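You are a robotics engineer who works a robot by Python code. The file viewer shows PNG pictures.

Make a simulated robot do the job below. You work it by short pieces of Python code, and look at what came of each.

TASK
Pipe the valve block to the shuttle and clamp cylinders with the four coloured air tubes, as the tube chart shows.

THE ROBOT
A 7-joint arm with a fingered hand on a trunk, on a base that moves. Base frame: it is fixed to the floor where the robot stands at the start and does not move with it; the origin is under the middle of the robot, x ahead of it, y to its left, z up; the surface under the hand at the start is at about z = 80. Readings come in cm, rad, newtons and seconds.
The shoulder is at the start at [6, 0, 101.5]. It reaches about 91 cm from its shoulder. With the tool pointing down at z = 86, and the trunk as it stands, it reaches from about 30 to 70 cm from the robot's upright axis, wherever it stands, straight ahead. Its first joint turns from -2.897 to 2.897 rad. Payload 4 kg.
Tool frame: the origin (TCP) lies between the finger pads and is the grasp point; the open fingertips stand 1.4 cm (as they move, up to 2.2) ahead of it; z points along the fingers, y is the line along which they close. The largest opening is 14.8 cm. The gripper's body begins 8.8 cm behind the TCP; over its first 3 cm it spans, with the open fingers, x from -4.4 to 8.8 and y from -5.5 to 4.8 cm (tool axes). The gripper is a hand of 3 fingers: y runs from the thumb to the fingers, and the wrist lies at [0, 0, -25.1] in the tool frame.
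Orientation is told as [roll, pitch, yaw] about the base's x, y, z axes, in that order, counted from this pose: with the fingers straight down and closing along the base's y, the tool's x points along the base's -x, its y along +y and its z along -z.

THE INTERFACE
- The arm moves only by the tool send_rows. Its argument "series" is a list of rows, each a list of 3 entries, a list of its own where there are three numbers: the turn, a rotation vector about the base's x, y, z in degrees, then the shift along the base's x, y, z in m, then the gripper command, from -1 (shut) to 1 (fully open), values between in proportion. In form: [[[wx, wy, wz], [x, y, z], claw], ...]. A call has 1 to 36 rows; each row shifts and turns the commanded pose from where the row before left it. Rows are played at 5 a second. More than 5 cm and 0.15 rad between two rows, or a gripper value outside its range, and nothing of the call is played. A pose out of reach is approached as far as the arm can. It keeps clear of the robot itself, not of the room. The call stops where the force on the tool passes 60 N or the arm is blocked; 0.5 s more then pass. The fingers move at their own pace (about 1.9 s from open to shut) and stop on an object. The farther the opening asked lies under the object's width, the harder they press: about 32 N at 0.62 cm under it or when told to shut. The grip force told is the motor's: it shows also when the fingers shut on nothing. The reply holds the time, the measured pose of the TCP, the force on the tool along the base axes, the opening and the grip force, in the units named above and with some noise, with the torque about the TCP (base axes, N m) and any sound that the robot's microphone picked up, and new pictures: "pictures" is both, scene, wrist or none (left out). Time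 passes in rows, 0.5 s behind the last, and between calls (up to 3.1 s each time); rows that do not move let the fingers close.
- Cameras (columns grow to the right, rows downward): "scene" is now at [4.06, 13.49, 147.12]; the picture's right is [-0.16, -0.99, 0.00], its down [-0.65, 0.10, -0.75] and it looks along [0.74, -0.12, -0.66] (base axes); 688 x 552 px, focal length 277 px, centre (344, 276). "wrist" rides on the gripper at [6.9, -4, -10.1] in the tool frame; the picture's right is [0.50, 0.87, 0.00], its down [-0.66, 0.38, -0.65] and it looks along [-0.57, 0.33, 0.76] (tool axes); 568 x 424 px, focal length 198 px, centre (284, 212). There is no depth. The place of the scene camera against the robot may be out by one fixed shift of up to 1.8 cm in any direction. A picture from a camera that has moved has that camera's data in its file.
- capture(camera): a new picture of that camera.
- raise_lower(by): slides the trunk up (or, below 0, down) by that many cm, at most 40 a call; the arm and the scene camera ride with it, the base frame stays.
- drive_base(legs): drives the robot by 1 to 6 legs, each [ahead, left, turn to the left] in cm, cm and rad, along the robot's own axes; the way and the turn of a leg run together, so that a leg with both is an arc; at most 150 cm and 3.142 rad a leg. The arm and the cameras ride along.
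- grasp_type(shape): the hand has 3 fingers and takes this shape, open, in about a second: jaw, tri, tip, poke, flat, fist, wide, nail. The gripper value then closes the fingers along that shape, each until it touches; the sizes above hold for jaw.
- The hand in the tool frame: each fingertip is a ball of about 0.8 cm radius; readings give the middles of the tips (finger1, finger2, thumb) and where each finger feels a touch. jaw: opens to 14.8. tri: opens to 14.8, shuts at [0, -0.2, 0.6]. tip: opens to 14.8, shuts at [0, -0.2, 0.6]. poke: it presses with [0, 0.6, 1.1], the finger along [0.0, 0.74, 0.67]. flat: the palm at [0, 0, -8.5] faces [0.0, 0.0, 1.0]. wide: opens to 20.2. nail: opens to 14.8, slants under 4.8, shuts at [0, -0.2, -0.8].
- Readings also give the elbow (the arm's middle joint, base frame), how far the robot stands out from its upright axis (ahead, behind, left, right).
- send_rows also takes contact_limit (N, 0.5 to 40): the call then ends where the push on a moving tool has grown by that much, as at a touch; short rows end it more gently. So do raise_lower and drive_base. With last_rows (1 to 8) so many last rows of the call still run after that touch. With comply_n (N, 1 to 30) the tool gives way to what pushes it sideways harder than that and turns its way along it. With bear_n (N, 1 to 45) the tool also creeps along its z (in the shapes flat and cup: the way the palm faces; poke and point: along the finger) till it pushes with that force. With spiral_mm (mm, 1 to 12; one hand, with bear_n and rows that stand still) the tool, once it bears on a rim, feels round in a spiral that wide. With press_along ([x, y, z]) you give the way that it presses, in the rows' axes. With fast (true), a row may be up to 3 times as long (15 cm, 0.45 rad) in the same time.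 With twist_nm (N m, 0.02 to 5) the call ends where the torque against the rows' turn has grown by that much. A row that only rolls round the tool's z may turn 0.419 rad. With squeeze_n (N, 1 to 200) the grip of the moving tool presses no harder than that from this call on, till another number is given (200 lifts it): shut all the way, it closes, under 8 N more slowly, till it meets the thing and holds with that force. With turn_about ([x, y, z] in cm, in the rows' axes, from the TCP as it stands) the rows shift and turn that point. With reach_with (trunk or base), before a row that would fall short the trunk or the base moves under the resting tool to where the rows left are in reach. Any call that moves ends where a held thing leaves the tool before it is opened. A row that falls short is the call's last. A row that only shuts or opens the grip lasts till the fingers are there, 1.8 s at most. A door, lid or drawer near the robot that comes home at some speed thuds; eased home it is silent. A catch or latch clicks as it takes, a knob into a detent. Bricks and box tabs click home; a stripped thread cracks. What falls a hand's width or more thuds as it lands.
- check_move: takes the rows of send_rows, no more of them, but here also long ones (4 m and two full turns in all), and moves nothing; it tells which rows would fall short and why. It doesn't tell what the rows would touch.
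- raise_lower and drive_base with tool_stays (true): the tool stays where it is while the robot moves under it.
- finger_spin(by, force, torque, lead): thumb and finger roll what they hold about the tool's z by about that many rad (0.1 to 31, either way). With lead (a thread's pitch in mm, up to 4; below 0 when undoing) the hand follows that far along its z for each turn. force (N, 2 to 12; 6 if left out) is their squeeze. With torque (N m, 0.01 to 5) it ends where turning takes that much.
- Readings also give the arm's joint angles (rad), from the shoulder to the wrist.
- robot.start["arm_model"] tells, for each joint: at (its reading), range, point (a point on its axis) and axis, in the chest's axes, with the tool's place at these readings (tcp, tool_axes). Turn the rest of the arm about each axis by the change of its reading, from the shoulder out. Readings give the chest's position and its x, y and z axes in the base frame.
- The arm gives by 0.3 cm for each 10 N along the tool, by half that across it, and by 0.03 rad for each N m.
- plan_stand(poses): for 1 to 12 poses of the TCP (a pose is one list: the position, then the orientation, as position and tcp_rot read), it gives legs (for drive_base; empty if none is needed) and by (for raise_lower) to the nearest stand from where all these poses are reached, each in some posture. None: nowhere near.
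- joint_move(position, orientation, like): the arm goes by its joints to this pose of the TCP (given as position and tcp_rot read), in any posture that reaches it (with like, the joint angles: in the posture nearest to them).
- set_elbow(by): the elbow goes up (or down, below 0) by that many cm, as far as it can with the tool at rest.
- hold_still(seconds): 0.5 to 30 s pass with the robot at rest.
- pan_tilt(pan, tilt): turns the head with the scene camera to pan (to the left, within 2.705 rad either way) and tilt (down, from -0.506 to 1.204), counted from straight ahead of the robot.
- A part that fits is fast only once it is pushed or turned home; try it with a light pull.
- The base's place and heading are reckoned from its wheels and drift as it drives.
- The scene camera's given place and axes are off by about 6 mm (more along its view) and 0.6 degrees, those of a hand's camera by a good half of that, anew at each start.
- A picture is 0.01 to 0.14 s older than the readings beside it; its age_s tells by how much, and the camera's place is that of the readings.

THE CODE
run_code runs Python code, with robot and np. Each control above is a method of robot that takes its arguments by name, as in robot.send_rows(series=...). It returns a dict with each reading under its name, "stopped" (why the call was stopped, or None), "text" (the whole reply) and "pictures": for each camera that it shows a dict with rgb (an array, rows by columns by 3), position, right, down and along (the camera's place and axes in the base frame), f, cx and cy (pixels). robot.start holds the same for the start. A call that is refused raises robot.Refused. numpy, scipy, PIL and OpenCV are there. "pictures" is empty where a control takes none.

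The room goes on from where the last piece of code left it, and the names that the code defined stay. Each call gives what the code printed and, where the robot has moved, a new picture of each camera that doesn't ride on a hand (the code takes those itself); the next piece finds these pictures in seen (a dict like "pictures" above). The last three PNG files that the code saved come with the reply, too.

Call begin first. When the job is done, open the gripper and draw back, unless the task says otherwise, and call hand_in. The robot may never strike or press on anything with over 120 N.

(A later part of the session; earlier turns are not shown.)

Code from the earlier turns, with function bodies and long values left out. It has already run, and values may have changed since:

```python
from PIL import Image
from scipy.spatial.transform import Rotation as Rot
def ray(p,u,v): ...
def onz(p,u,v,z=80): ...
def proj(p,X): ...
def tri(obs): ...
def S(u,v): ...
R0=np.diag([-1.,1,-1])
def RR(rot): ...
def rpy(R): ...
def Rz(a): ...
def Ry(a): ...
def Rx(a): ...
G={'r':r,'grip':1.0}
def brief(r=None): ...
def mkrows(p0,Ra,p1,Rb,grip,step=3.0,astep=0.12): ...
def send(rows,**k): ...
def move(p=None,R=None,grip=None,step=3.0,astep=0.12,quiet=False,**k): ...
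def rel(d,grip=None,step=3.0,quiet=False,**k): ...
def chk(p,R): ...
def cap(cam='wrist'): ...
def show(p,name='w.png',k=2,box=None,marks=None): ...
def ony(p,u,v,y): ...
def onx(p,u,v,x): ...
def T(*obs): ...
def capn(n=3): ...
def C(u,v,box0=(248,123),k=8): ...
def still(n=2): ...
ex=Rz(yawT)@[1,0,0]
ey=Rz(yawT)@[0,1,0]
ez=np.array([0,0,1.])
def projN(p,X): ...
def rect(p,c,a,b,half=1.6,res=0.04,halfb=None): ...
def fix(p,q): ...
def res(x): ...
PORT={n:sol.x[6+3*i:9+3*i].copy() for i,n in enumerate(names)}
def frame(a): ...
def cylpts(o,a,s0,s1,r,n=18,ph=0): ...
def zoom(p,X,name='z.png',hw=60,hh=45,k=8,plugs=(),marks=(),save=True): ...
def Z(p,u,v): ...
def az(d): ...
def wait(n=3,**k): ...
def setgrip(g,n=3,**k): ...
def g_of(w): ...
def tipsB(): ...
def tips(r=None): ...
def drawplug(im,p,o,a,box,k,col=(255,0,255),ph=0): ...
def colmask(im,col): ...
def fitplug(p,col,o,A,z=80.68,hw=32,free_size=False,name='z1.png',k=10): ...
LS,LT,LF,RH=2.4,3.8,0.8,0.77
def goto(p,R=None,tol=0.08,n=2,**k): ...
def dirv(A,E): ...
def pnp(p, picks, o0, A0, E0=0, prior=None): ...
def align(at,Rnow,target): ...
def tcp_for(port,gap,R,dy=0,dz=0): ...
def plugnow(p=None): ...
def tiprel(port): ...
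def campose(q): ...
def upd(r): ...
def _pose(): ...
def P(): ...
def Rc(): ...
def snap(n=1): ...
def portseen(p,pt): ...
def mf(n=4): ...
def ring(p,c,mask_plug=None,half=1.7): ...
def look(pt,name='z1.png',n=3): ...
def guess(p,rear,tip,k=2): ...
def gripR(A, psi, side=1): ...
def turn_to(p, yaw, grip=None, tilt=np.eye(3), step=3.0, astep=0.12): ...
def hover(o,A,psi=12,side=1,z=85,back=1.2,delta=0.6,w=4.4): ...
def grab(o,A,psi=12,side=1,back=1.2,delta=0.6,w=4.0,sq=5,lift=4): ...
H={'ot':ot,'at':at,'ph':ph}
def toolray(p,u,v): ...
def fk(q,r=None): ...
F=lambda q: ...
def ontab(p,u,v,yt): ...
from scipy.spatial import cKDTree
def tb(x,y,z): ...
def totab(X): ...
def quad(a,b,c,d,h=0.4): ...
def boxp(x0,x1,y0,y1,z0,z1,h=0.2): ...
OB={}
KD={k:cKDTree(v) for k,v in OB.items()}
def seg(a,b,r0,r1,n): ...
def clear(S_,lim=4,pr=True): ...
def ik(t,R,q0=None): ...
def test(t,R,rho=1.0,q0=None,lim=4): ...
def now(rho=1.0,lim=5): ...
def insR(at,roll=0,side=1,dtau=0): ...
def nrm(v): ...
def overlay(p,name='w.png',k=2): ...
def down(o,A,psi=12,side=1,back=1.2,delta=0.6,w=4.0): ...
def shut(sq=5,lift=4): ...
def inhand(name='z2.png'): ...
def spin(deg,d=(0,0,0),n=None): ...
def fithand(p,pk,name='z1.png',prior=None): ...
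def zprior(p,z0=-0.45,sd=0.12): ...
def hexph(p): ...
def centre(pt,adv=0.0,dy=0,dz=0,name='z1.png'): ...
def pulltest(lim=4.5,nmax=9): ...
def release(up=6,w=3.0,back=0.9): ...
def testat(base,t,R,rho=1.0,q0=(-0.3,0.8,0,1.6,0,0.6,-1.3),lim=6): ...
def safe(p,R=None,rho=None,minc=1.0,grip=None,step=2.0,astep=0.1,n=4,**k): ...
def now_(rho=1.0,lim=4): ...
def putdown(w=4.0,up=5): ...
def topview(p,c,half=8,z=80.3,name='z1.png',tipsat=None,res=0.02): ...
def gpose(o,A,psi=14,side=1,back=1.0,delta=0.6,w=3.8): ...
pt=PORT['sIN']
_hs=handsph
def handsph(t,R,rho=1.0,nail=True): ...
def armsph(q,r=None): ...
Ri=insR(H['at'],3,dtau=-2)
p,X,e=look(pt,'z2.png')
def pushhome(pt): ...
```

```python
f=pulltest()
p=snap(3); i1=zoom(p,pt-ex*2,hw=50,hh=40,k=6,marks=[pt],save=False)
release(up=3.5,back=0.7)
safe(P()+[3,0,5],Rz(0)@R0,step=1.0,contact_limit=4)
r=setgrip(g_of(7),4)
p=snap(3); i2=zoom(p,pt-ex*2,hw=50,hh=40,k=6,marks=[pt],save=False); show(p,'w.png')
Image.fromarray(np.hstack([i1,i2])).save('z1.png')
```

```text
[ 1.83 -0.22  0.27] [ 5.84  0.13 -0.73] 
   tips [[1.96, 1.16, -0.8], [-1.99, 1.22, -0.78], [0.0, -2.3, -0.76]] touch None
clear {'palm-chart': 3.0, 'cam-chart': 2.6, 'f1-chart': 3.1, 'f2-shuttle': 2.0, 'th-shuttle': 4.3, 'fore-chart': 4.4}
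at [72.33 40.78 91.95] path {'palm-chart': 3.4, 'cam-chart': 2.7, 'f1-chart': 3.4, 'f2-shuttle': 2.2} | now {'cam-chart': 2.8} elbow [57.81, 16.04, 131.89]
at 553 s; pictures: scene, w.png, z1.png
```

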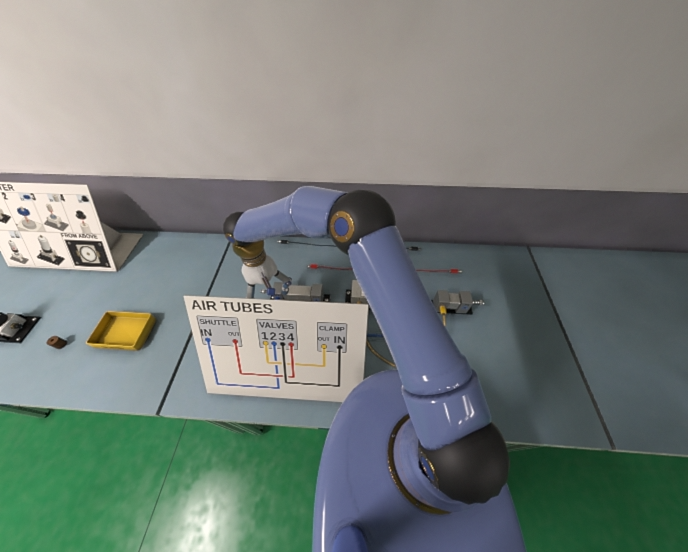

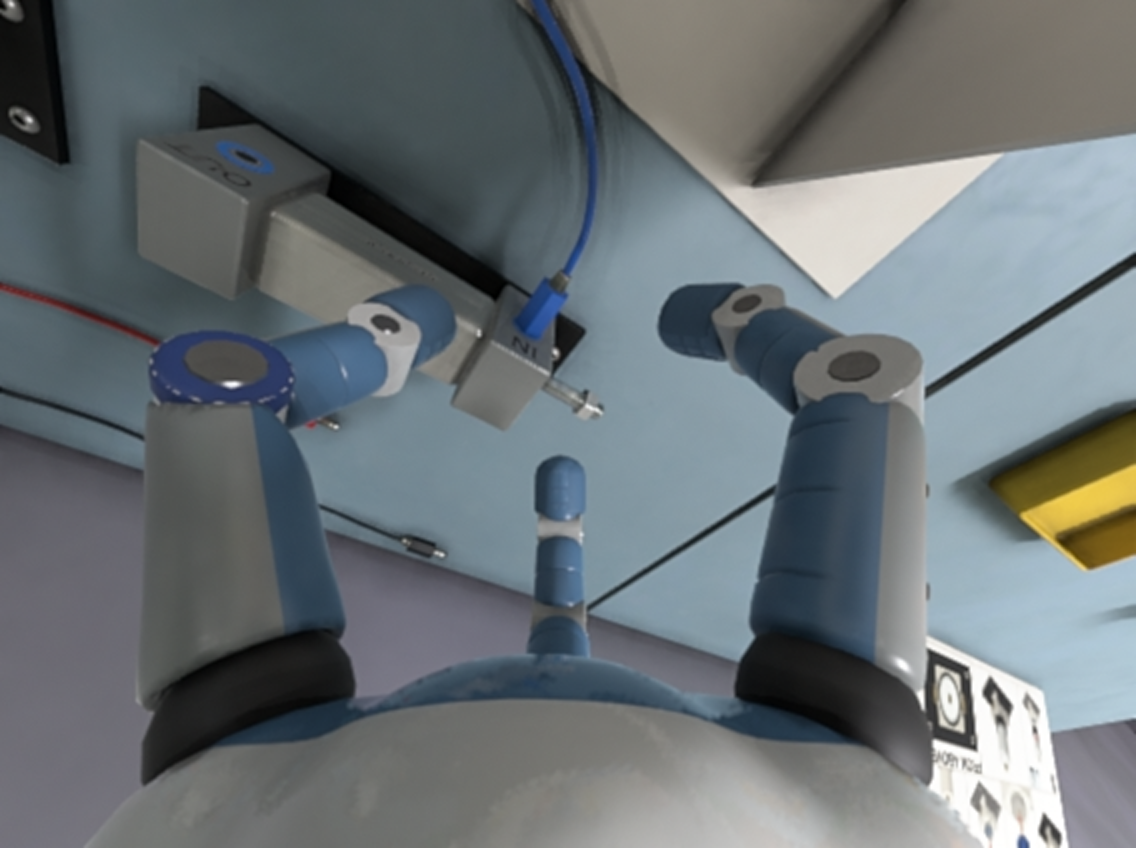

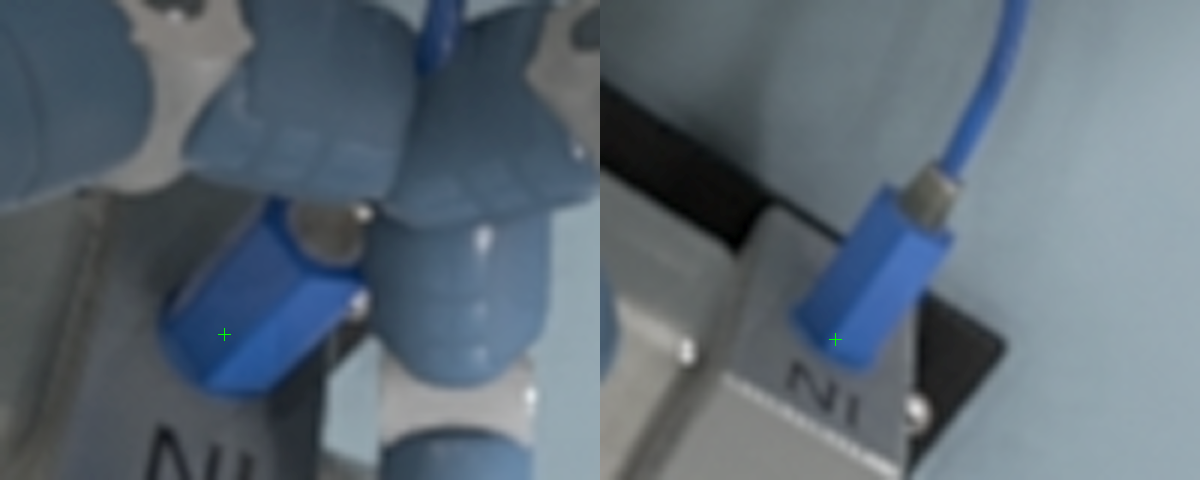

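```python
safe([76,36,99],Rz(-10)@R0)
safe([73,8,99],Rz(-40)@R0)
safe([66,-2,94],Rz(-70)@R0); G['yaw']=-70; wait(2)
p=snap(2); show(p,'w.png')
topview(p,[62,2],half=12,res=0.028)
```

```text
at [75.98 36.14 99.17] path {'cam-chart': 2.7} | now {} elbow [56.8, 12.17, 135.35] 
at [73.04  8.02 99.19] path {} | now {} elbow [48.72, -1.49, 143.65] 
at [65.99 -2.11 93.77] path {} | now {} elbow [46.28, -3.95, 144.94]
at 560 s; pictures: scene, w.png, z1.png
```

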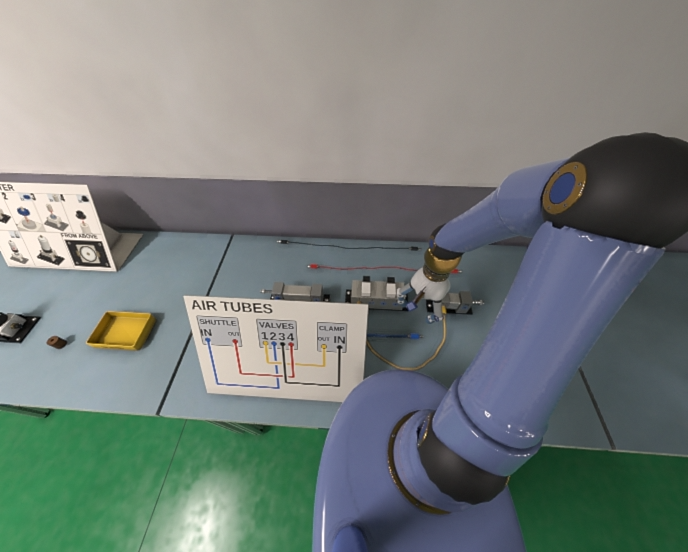

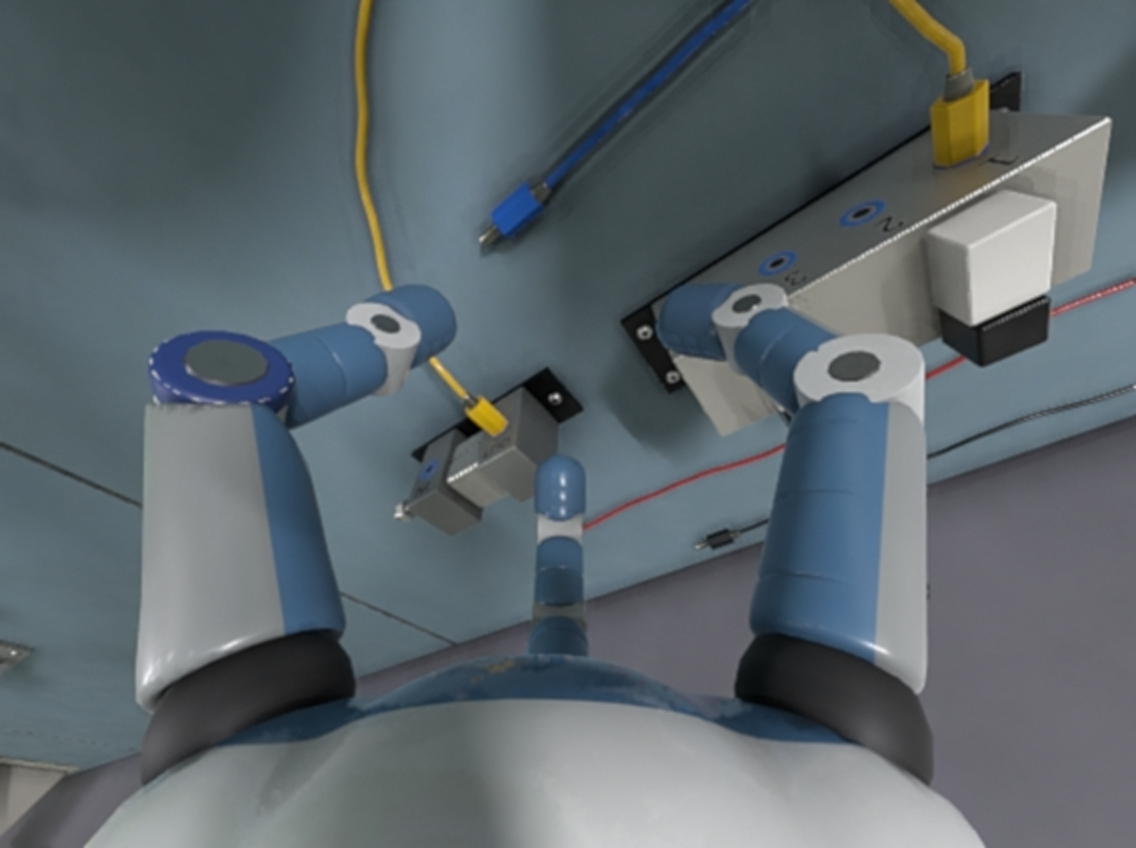

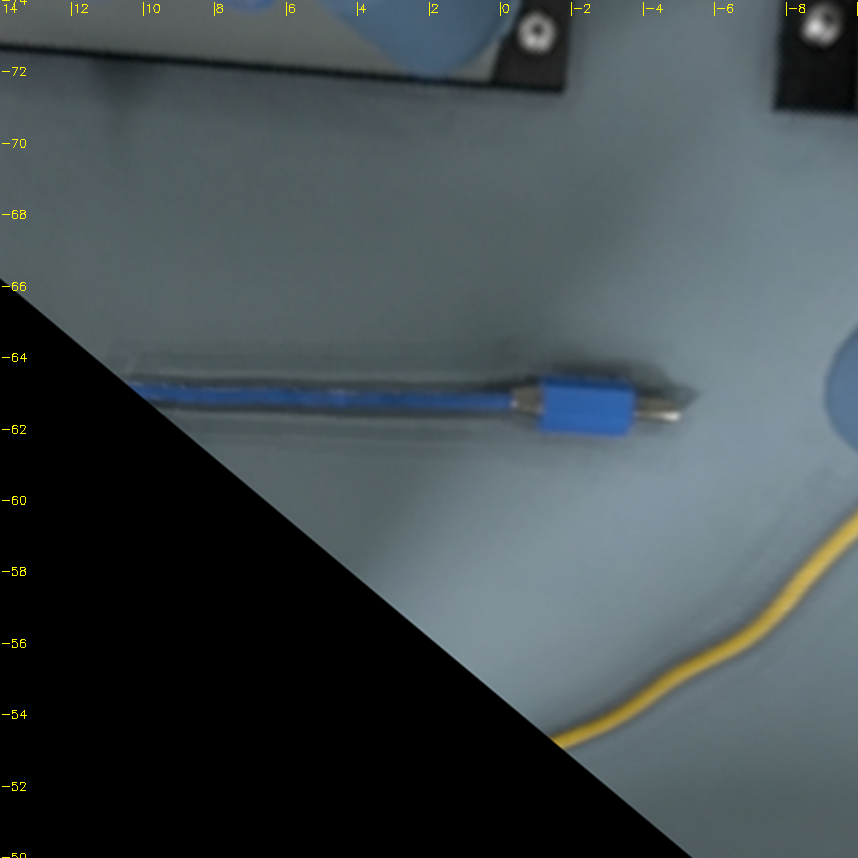

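```python
def addplug(n):
    c=totab(PORT[n]); pts=[]
    for s0,s1,r_ in [(0,2.5,0.78),(2.5,3.3,0.45),(3.3,4.5,0.22)]:
        for s_ in np.arange(s0,s1+0.01,0.15):
            for t in np.arange(0,6.28,0.25): pts.append(c+[-s_,r_*np.cos(t),r_*np.sin(t)])
    OB['p'+n]=np.array(pts); KD['p'+n]=cKDTree(OB['p'+n])
for n in ('v1','cOUT','sIN'): addplug(n)
o,A_=np.array([62.7,-1.1,80.68]),-93
t_,R_,_=gpose(o,A_); test([t_[0],t_[1],80],R_,rho=2.7)
hover(o,A_,side=1,w=7); now(4.3)
p=snap(2); o2,A2=fitplug(p,'b',o,A_,name='z0.png')
topview(p,o2,z=80.68,half=6,res=0.015,tipsat=gpose(o2,A2))
```

```text
ik err 0.01 [ 0.12  0.77  0.03  2.28 -0.25  0.09 -0.08] elbow [ 56.94  -0.18 136.97] clear {}
clear {}
plug rear [62.52 -1.18 80.68] az -94.0 roll -0.11 [] cost 24.5
at 562 s; pictures: scene, z0.png, z1.png
```

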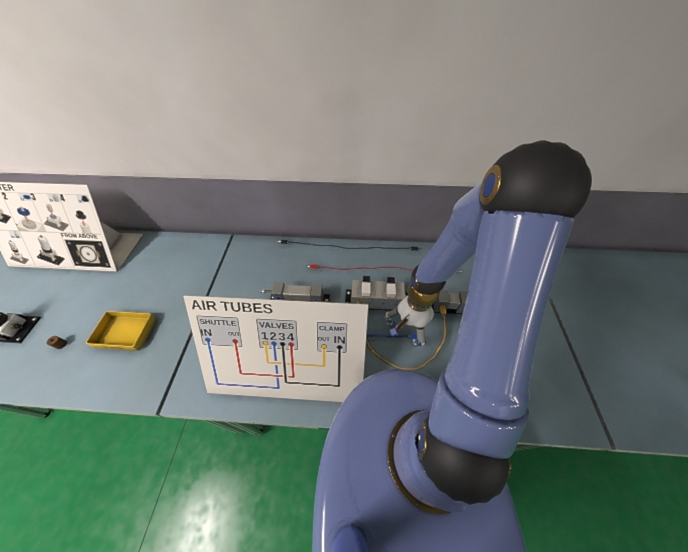

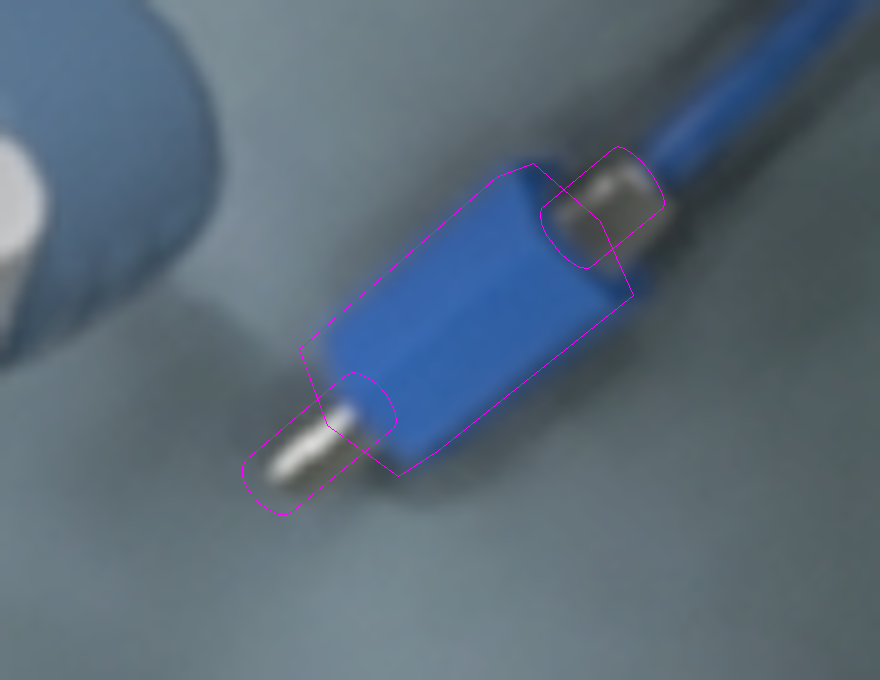

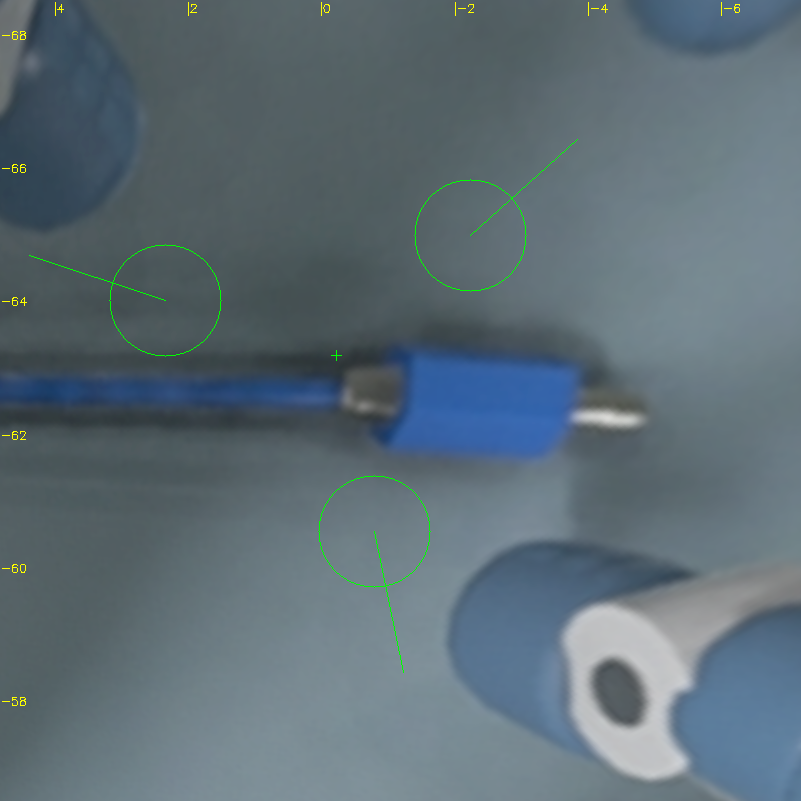

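```python
o=o2+[0.06,0.15,0]; A_=-94
p=down(o,A_,psi=10,side=1,back=1.0,delta=0.7,w=3.8); Image.open('z1.png').save('z0.png')
p=shut(lift=4)
```

```text
t 568.0 pos [63.49, 0.01, 79.91] rot [-0.002, 0.007, -1.294] F [-0.3, -0.9, 1.2] T [0.0, 0.01, 0.0] w 3.77 ff 0.0 stop stopped in row 15: the force on the tool changed by as much as was asked; the commanded pose now lies on the row's line, as far along as the tool got
    touch [None, [-1.91, 0.96, -0.02], None]
    joints allow a turn about the tool's z of [4.712, -3.84]
    stopped in row 15 the force on the tool changed by as much as was asked; the commanded pose now lies on the row's line, as far along as the tool got
down at [63.54 -0.04 79.96]
t 571.5 pos [63.43, -0.01, 79.83] rot [-0.002, 0.007, -1.294] F [0.5, 0.2, 0.3] T [-0.04, 0.0, -0.01] w 0.81 ff 2.1 stop None
    mean force [-0.04, 0.11, 0.64]
    touch [None, None, [-0.21, -1.28, -0.4]]
    joints allow a turn about the tool's z of [4.712, -3.84]
   tips [[0.22, 0.19, -0.89], [-1.07, 0.64, -0.95], [0.02, -1.56, -0.96]] touch [None, None, [-0.21, -1.28, -0.4]]
t 573.7 pos [63.33, 0.03, 83.89] rot [-0.002, 0.007, -1.294] F [-0.4, -0.6, 0.3] T [-0.01, 0.02, -0.06] w 0.03 ff 3.4 stop None
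    mean force [0.11, 0.15, -0.34]
    touch [None, None, [-0.45, -0.97, -0.59]]
    joints allow a turn about the tool's z of [4.538, -3.84]
   tips [[0.33, 0.03, -0.71], [-0.77, 0.35, -0.59], [-0.03, -1.48, -0.71]] touch [None, None, [-0.45, -0.97, -0.59]]
at 574 s; pictures: scene, z0.png, z1.png, z2.png
```

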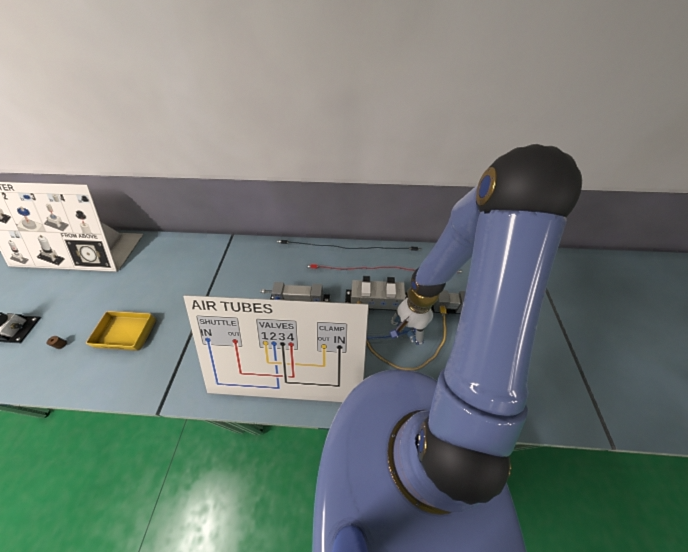

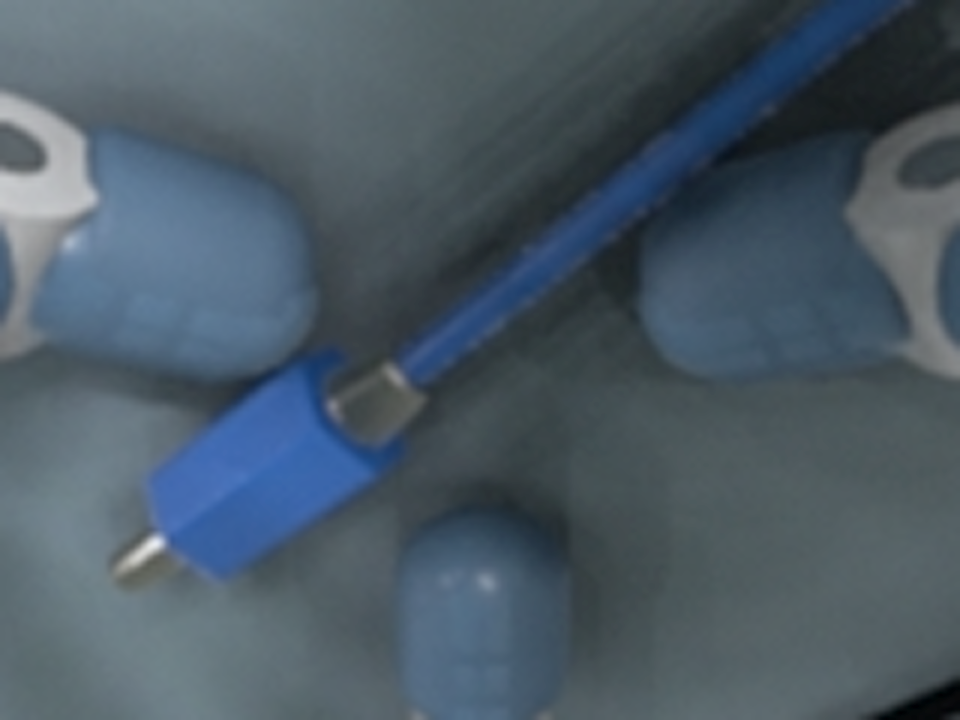

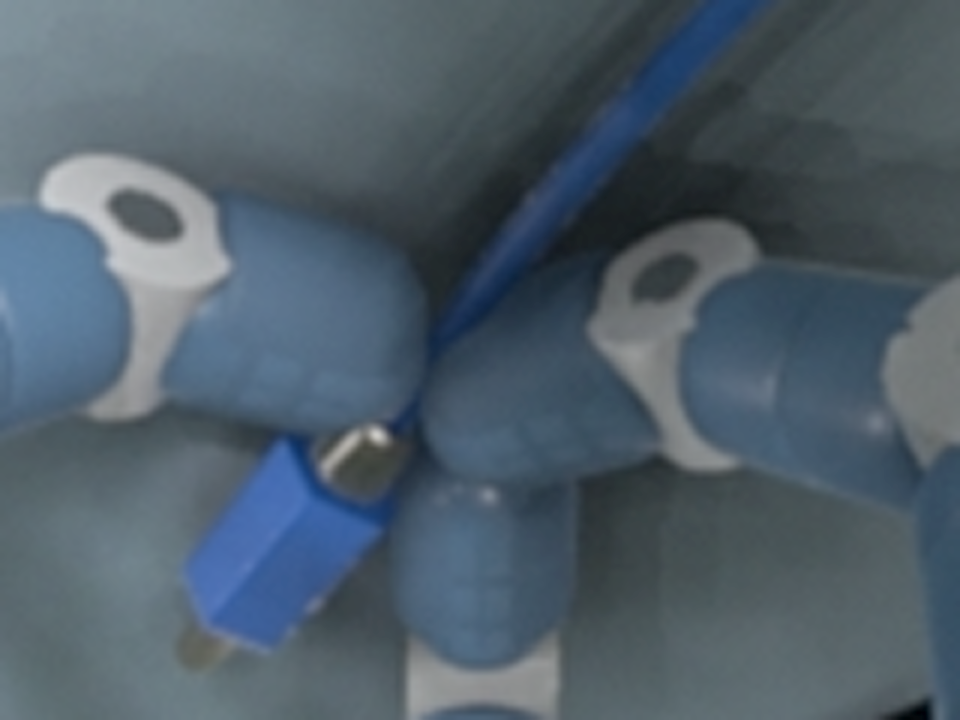

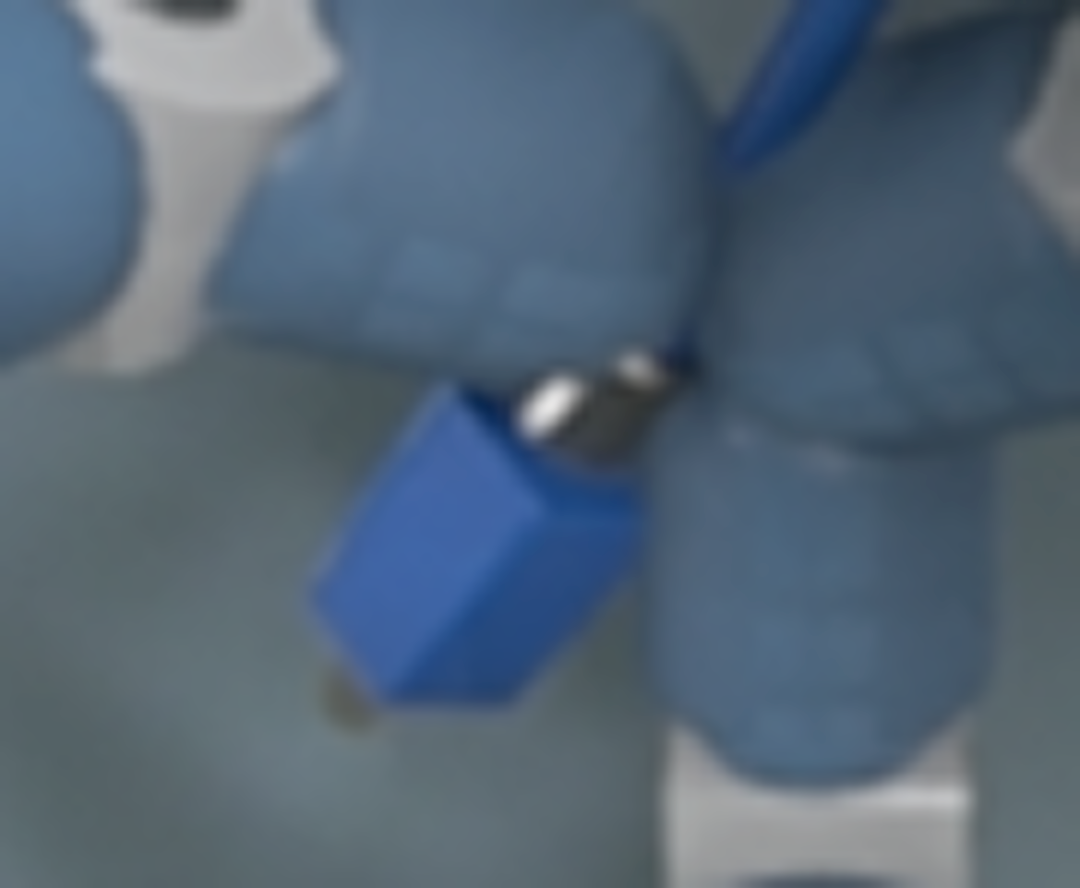

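```python
r=setgrip(-1,5,squeeze_n=9); tips()
fithand(p,[(LS,0,308,600),(LS,1,386,708),(LS,2,510,710),(0,0,453,382),(0,1,543,510),(0,2,655,510)],prior=zprior(p,-0.35))
for roll in (0,15,25,35,45):
    R=insR(H['at'],roll)
    for gap in (-1.55,1.2):
        print(roll,gap,end=' '); test(tcp_for(PORT['v2'],gap,R),R,lim=2.5,rho=0.9)
p=inhand()
```

```text
tips [[0.33, 0.03, -0.71], [-0.77, 0.35, -0.59], [-0.03, -1.48, -0.71]] touch [None, None, [-0.52, -1.02, -0.63]]
rear [62.91 -1.39 84.11] az -73.3 el -12.5 rms 0.48 sd [0.05 0.08 0.1  0.55 0.69]
 in tool: rear [-1.26 -0.82 -0.25] axis [-0.98  0.02  0.21] tip [-4.93 -0.76  0.53]
 angle from finger2 29.0 tau 12.1 rear ahead 1.17
0 -1.55 ik err 0.02 [-0.37  0.7  -0.12  2.25 -0.85 -0.   -0.35] elbow [ 53.93  11.42 138.93] clear {'palm-chart': 1.2, 'f1-pv1': 1.0, 'f2-valve': -0.5, 'f2-pv1': 0.4, 'th-pv1': 2.4, 'fore-chart': 1.2}
0 1.2 ik err 0.02 [-0.5   0.68 -0.22  2.34 -0.72 -0.09 -0.42] elbow [ 52.54  13.79 139.29] clear {'palm-chart': -1.3, 'f2-valve': 2.0, 'f2-pv1': 0.8, 'fore-chart': -1.2}
15 -1.55 ik err 0.01 [ 0.06  0.71  0.16  2.3  -0.91 -0.16 -0.49] elbow [ 55.57   2.06 138.73] clear {'f1-pv1': 1.2, 'f2-valve': -0.5, 'f2-pv1': 1.0, 'th-pv1': 2.5}
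15 1.2 ik err 0.01 [-0.04  0.68  0.06  2.39 -0.81 -0.25 -0.56] elbow [ 54.96   4.13 139.36] clear {'f2-valve': 2.2, 'f2-pv1': 1.5}
25 -1.55 ik err 0.01 [ 0.34  0.77  0.33  2.3  -1.13 -0.24 -0.43] elbow [ 55.83  -4.65 137.13] clear {'f1-pv1': 1.4, 'f2-valve': -0.3, 'f2-pv1': 1.3}
25 1.2 ik err 0.01 [ 0.25  0.74  0.23  2.39 -1.01 -0.34 -0.53] elbow [ 55.65  -2.53 137.97] clear {'f2-valve': 2.3, 'f2-pv1': 1.9}
35 -1.55 ik err 0.01 [ 0.41  0.83  0.27  2.27 -1.41 -0.43 -0.24] elbow [ 56.29  -6.99 135.58] clear {'f1-pv1': 1.7, 'f2-valve': -0.2, 'f2-pv1': 1.6}
35 1.2 ik err 0.01 [ 0.44  0.82  0.29  2.36 -1.27 -0.44 -0.41] elbow [ 55.81  -7.65 135.84] clear {'f2-valve': 2.3, 'f2-pv1': 2.2}
45 -1.55 ik err 0.01 [ 0.44  0.91  0.2   2.23 -1.55 -0.65 -0.17] elbow [ 57.15  -8.72 133.43] clear {'f1-pv1': 2.0, 'f2-valve': 0.0, 'f2-pv1': 1.8}
45 1.2 ik err 0.01 [ 0.5   0.9   0.24  2.31 -1.48 -0.63 -0.29] elbow [ 56.44 -10.05 133.53] clear {'f2-valve': 2.5}
at 575 s; pictures: scene, z1.png, z2.png
```

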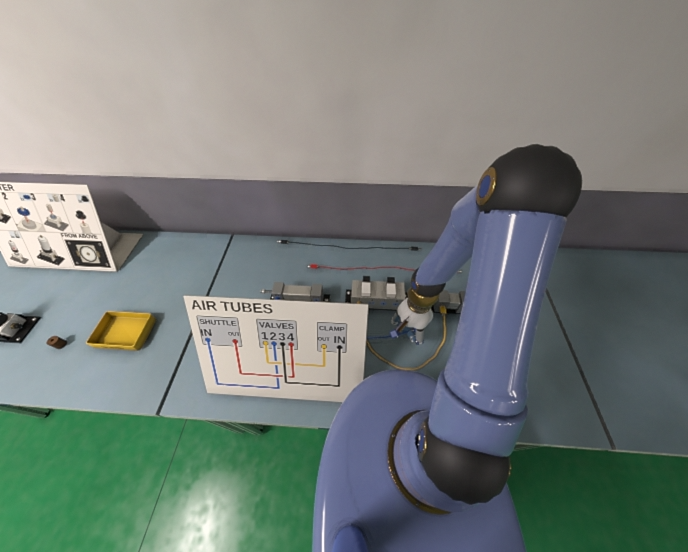

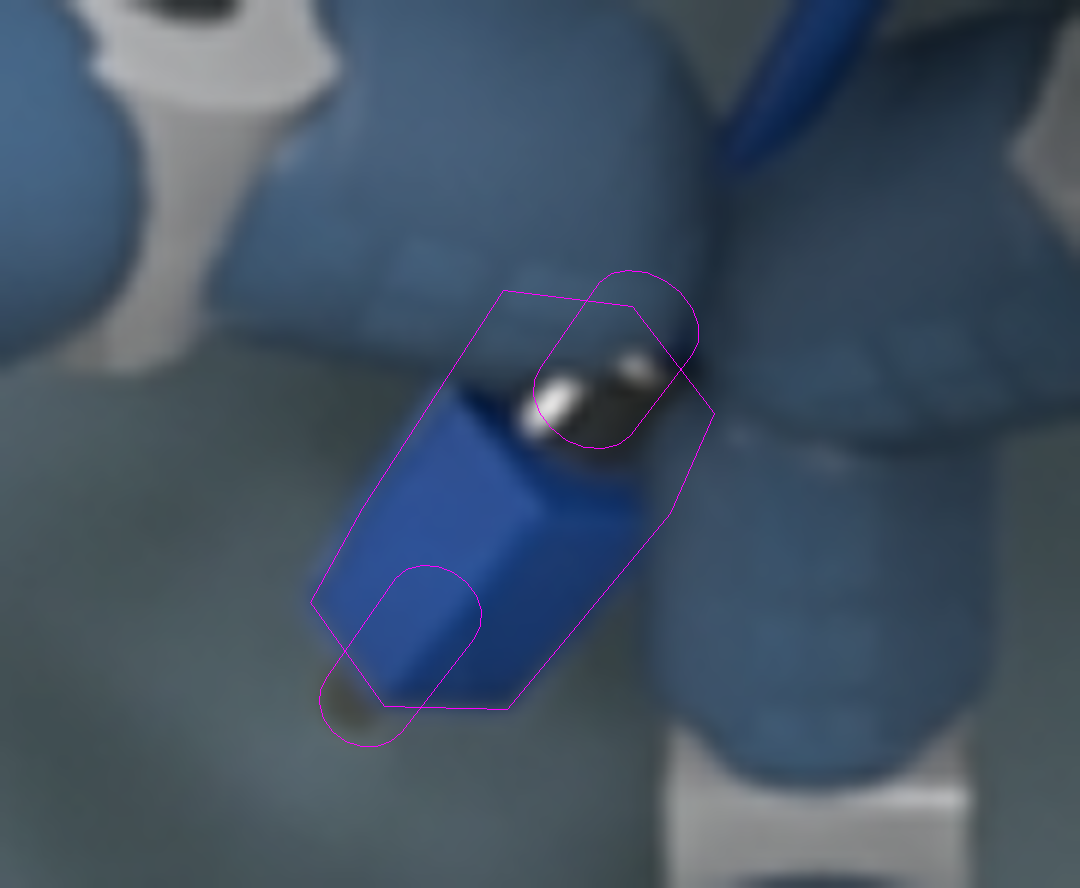

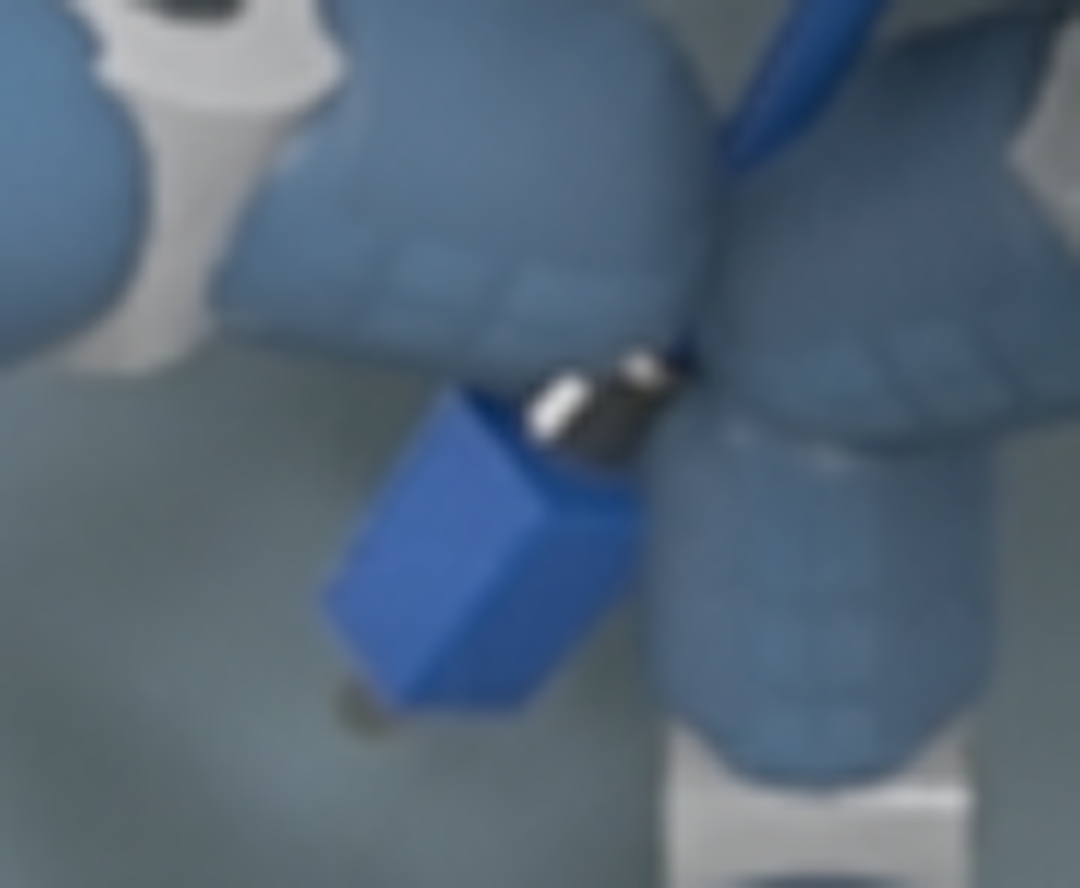

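```python
pt=PORT['v2']=tb(71.55,15.5,84.0); PORT['v3']=tb(71.55,11.7,84.0); PORT['v4']=tb(71.55,7.87,84.0)
fithand(p,[(LS,0,320,602),(LS,1,397,712),(LS,2,522,714),(0,0,456,383),(0,1,546,512),(0,2,668,514)],prior=zprior(p,-0.35),name=None)
Ri=insR(H['at'],38)
Rm=Rot.from_rotvec(Rot.from_matrix(Ri@Rc().T).as_rotvec()*0.5).as_matrix()@Rc()
safe([62,3,88],Rm,step=1.0,astep=0.07)
safe(tcp_for(pt,3.5,Ri,dz=1.5,dy=-1),Ri,step=1.0,astep=0.07)
safe(tcp_for(pt,1.2,Ri),Ri,step=0.6,minc=0.5); wait(2); brief(); tips(); print(G['r']['joint angles'])
G['yaw']=0
p,X,e=look(pt,'z1.png'); show(p,'w.png'); p=inhand()
```

```text
rear [62.91 -1.32 84.18] az -72.2 el -12.9 rms 0.35 sd [0.05 0.08 0.1  0.54 0.68]
 in tool: rear [-1.19 -0.8  -0.33] axis [-0.98  0.04  0.22] tip [-4.85 -0.67  0.48]
 angle from finger2 27.9 tau 12.5 rear ahead 1.06
at [62.08  3.   88.04] path {} | now {} elbow [47.16, -10.63, 141.98] 
at [64.16 10.93 85.3 ] path {} | now {} elbow [51.66, -16.0, 134.54] 
at [66.64 12.01 84.24] path {'f2-pv1': 2.3, 'f2-valve': 2.4, 'f1-pv1': 2.8, 'th-pv1': 3.2} | now {'f1-pv1': 2.7, 'f2-valve': 2.3, 'f2-pv1': 2.3, 'th-pv1': 3.1} elbow [53.43, -16.12, 132.56] 
t 581.5 pos [66.49, 12.02, 84.22] rot [0.68, -0.142, -0.238] F [0.0, -0.3, 0.1] T [0.03, -0.03, -0.02] w 0.0 ff 4.5 stop None
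    mean force [0.07, 0.01, -0.12]
    touch [None, None, [-0.53, -1.05, -0.54]]
    joints allow a turn about the tool's z of [6.283, -2.793]
   tips [[0.33, 0.03, -0.71], [-0.77, 0.35, -0.59], [-0.03, -1.48, -0.71]] touch [None, None, [-0.53, -1.05, -0.54]]
[0.766, 0.956, 0.593, 2.358, -1.197, -0.236, -0.6]
ring [72.46 10.47 84.1 ] score 0.98 model tip rel [-1.09  0.09  0.02]
at 582 s; pictures: scene, z1.png, w.png, z2.png
```

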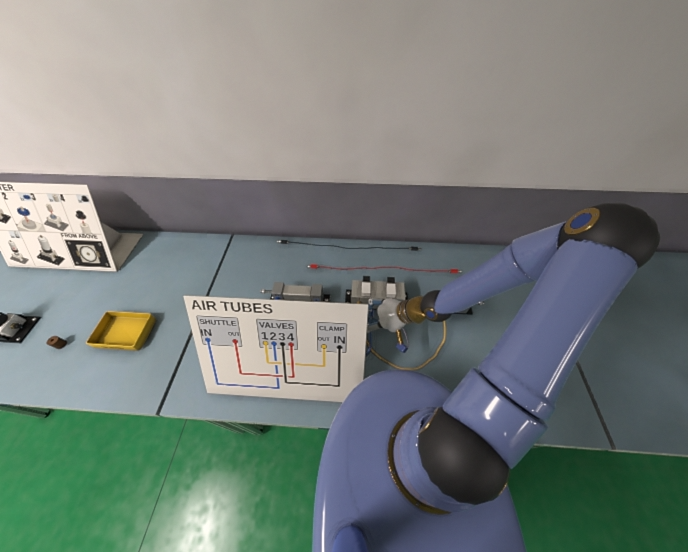

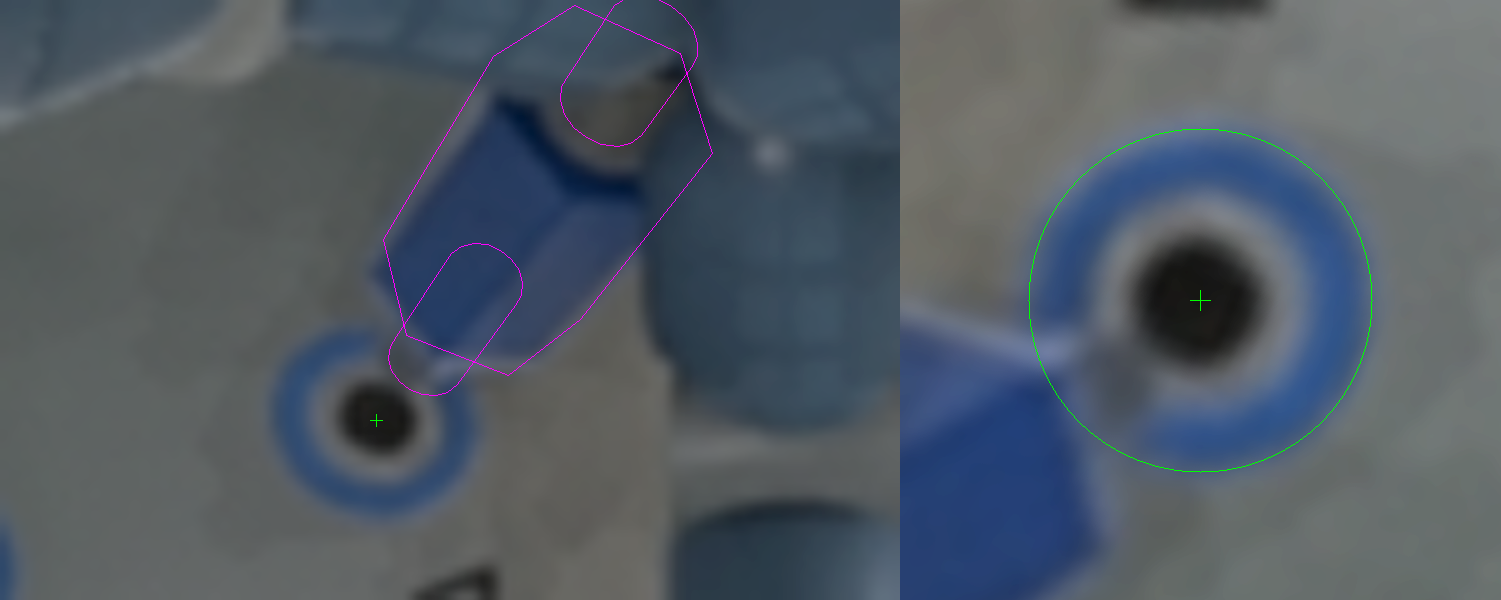

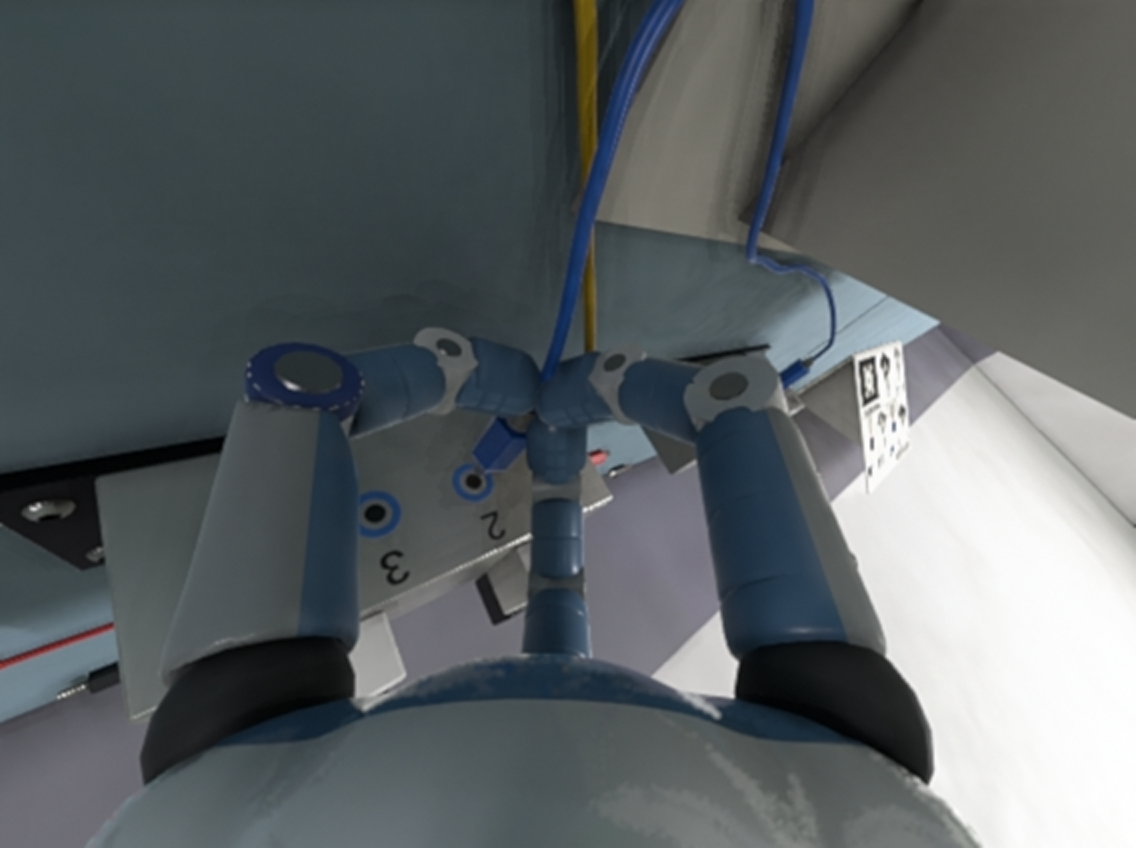

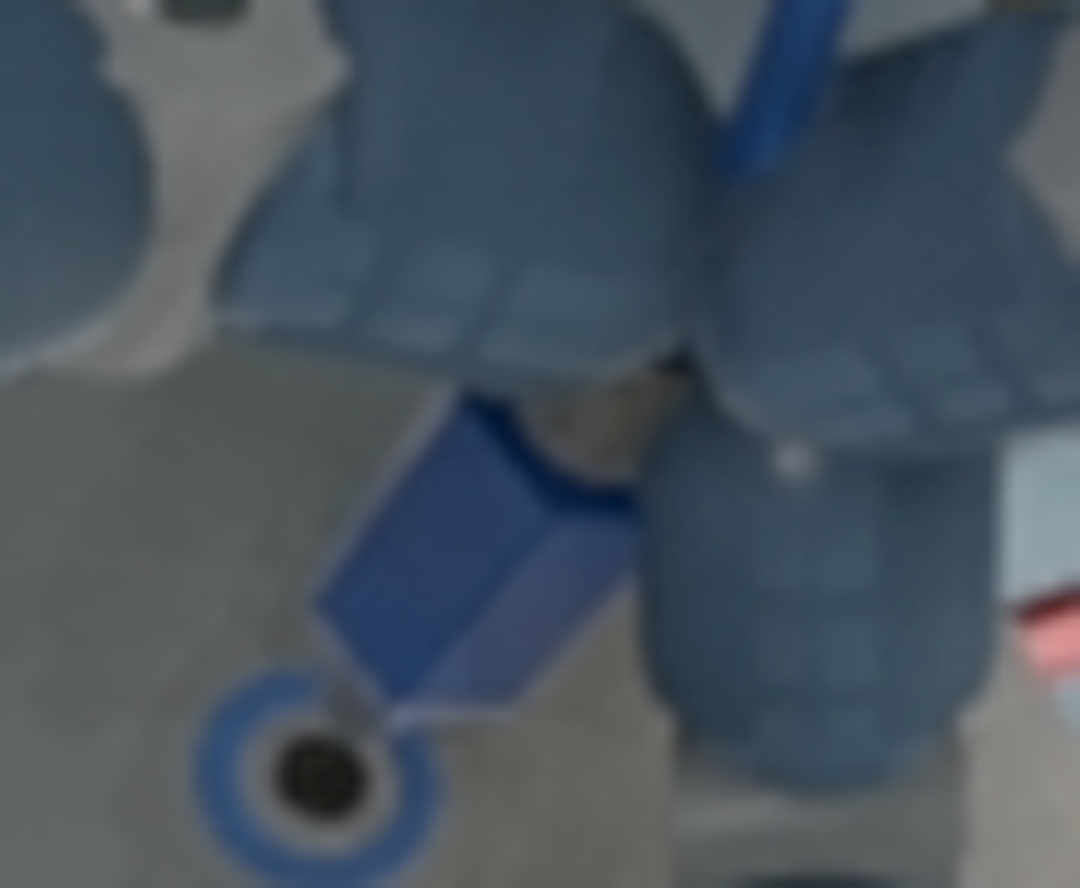

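```python
fithand(p,[(LS,0,310,605),(LS,1,388,722),(LS,2,515,714),(0,0,462,392),(0,1,555,512)],name=None,prior=zprior(p,-0.35))
print(H)
look(pt)
```

```text
rear [67.53 10.88 84.2 ] az -6.6 el -1.1 rms 0.25 sd [0.12 0.06 0.06 0.67 0.65]
 in tool: rear [-1.11 -0.79 -0.42] axis [-0.98 -0.01  0.2 ] tip [-4.79 -0.81  0.33]
 angle from finger2 30.3 tau 11.7 rear ahead 1.01
{'ot': array([-1.11, -0.79, -0.42]), 'at': array([-0.98, -0.01,  0.2 ]), 'ph': np.float64(3.430458719074957)}
ring [72.46 10.47 84.1 ] score 0.98 model tip rel [-1.19 -0.1   0.03]
at 582 s; pictures: z1.png
```

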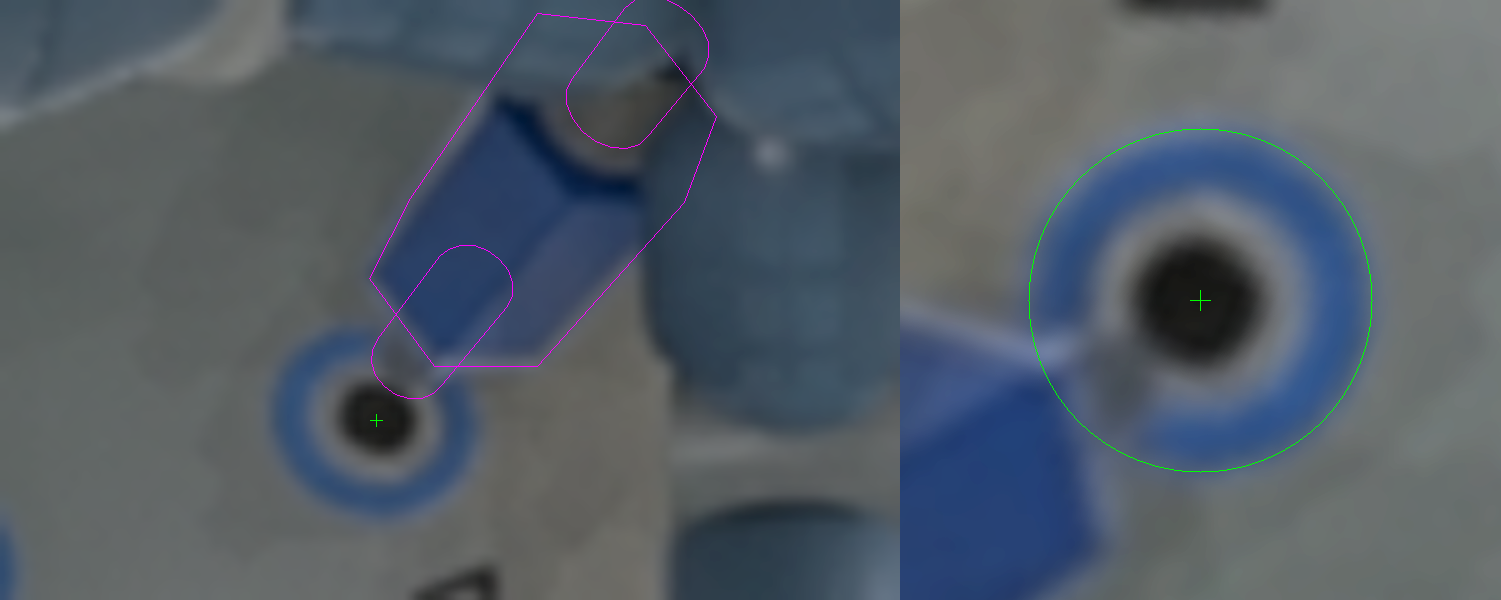

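```python
centre(pt,0.5); centre(pt,0.2)
r=rel(ex*1.2,step=0.1,contact_limit=2); tips(); print(mf()); now(0.9)
p,X,e=look(pt)
```

```text
ring [72.46 10.47 84.1 ] score 0.98 model tip rel [-1.19 -0.1   0.03]
ring [72.45 10.39 83.96] score 0.98 model tip rel [-0.81 -0.07 -0.02]
t 584.4 pos [67.54, 12.02, 84.14] rot [0.683, -0.143, -0.231] F [-0.9, -1.0, 0.2] T [0.01, 0.01, 0.02] w 0.0 ff 5.2 stop stopped in row 7: the force on the tool changed by as much as was asked; the commanded pose now lies on the row's line, as far along as the tool got
    touch [None, None, [-0.5, -1.05, -0.59]]
    joints allow a turn about the tool's z of [6.283, -2.793]
    stopped in row 7 the force on the tool changed by as much as was asked; the commanded pose now lies on the row's line, as far along as the tool got
   tips [[0.33, 0.03, -0.71], [-0.77, 0.35, -0.59], [0.03, -1.4, -0.64]] touch [None, None, [-0.5, -1.05, -0.59]]
[-1.13 -0.11 -0.02]
clear {'palm-valve': 4.4, 'f1-pv1': 2.0, 'f2-valve': 1.2, 'f2-pv1': 1.8, 'th-valve': 4.4, 'th-pv1': 2.7}
ring [72.46 10.53 84.1 ] score 0.98 model tip rel [-0.16  0.06  0.02]
at 586 s; pictures: scene, z1.png
```

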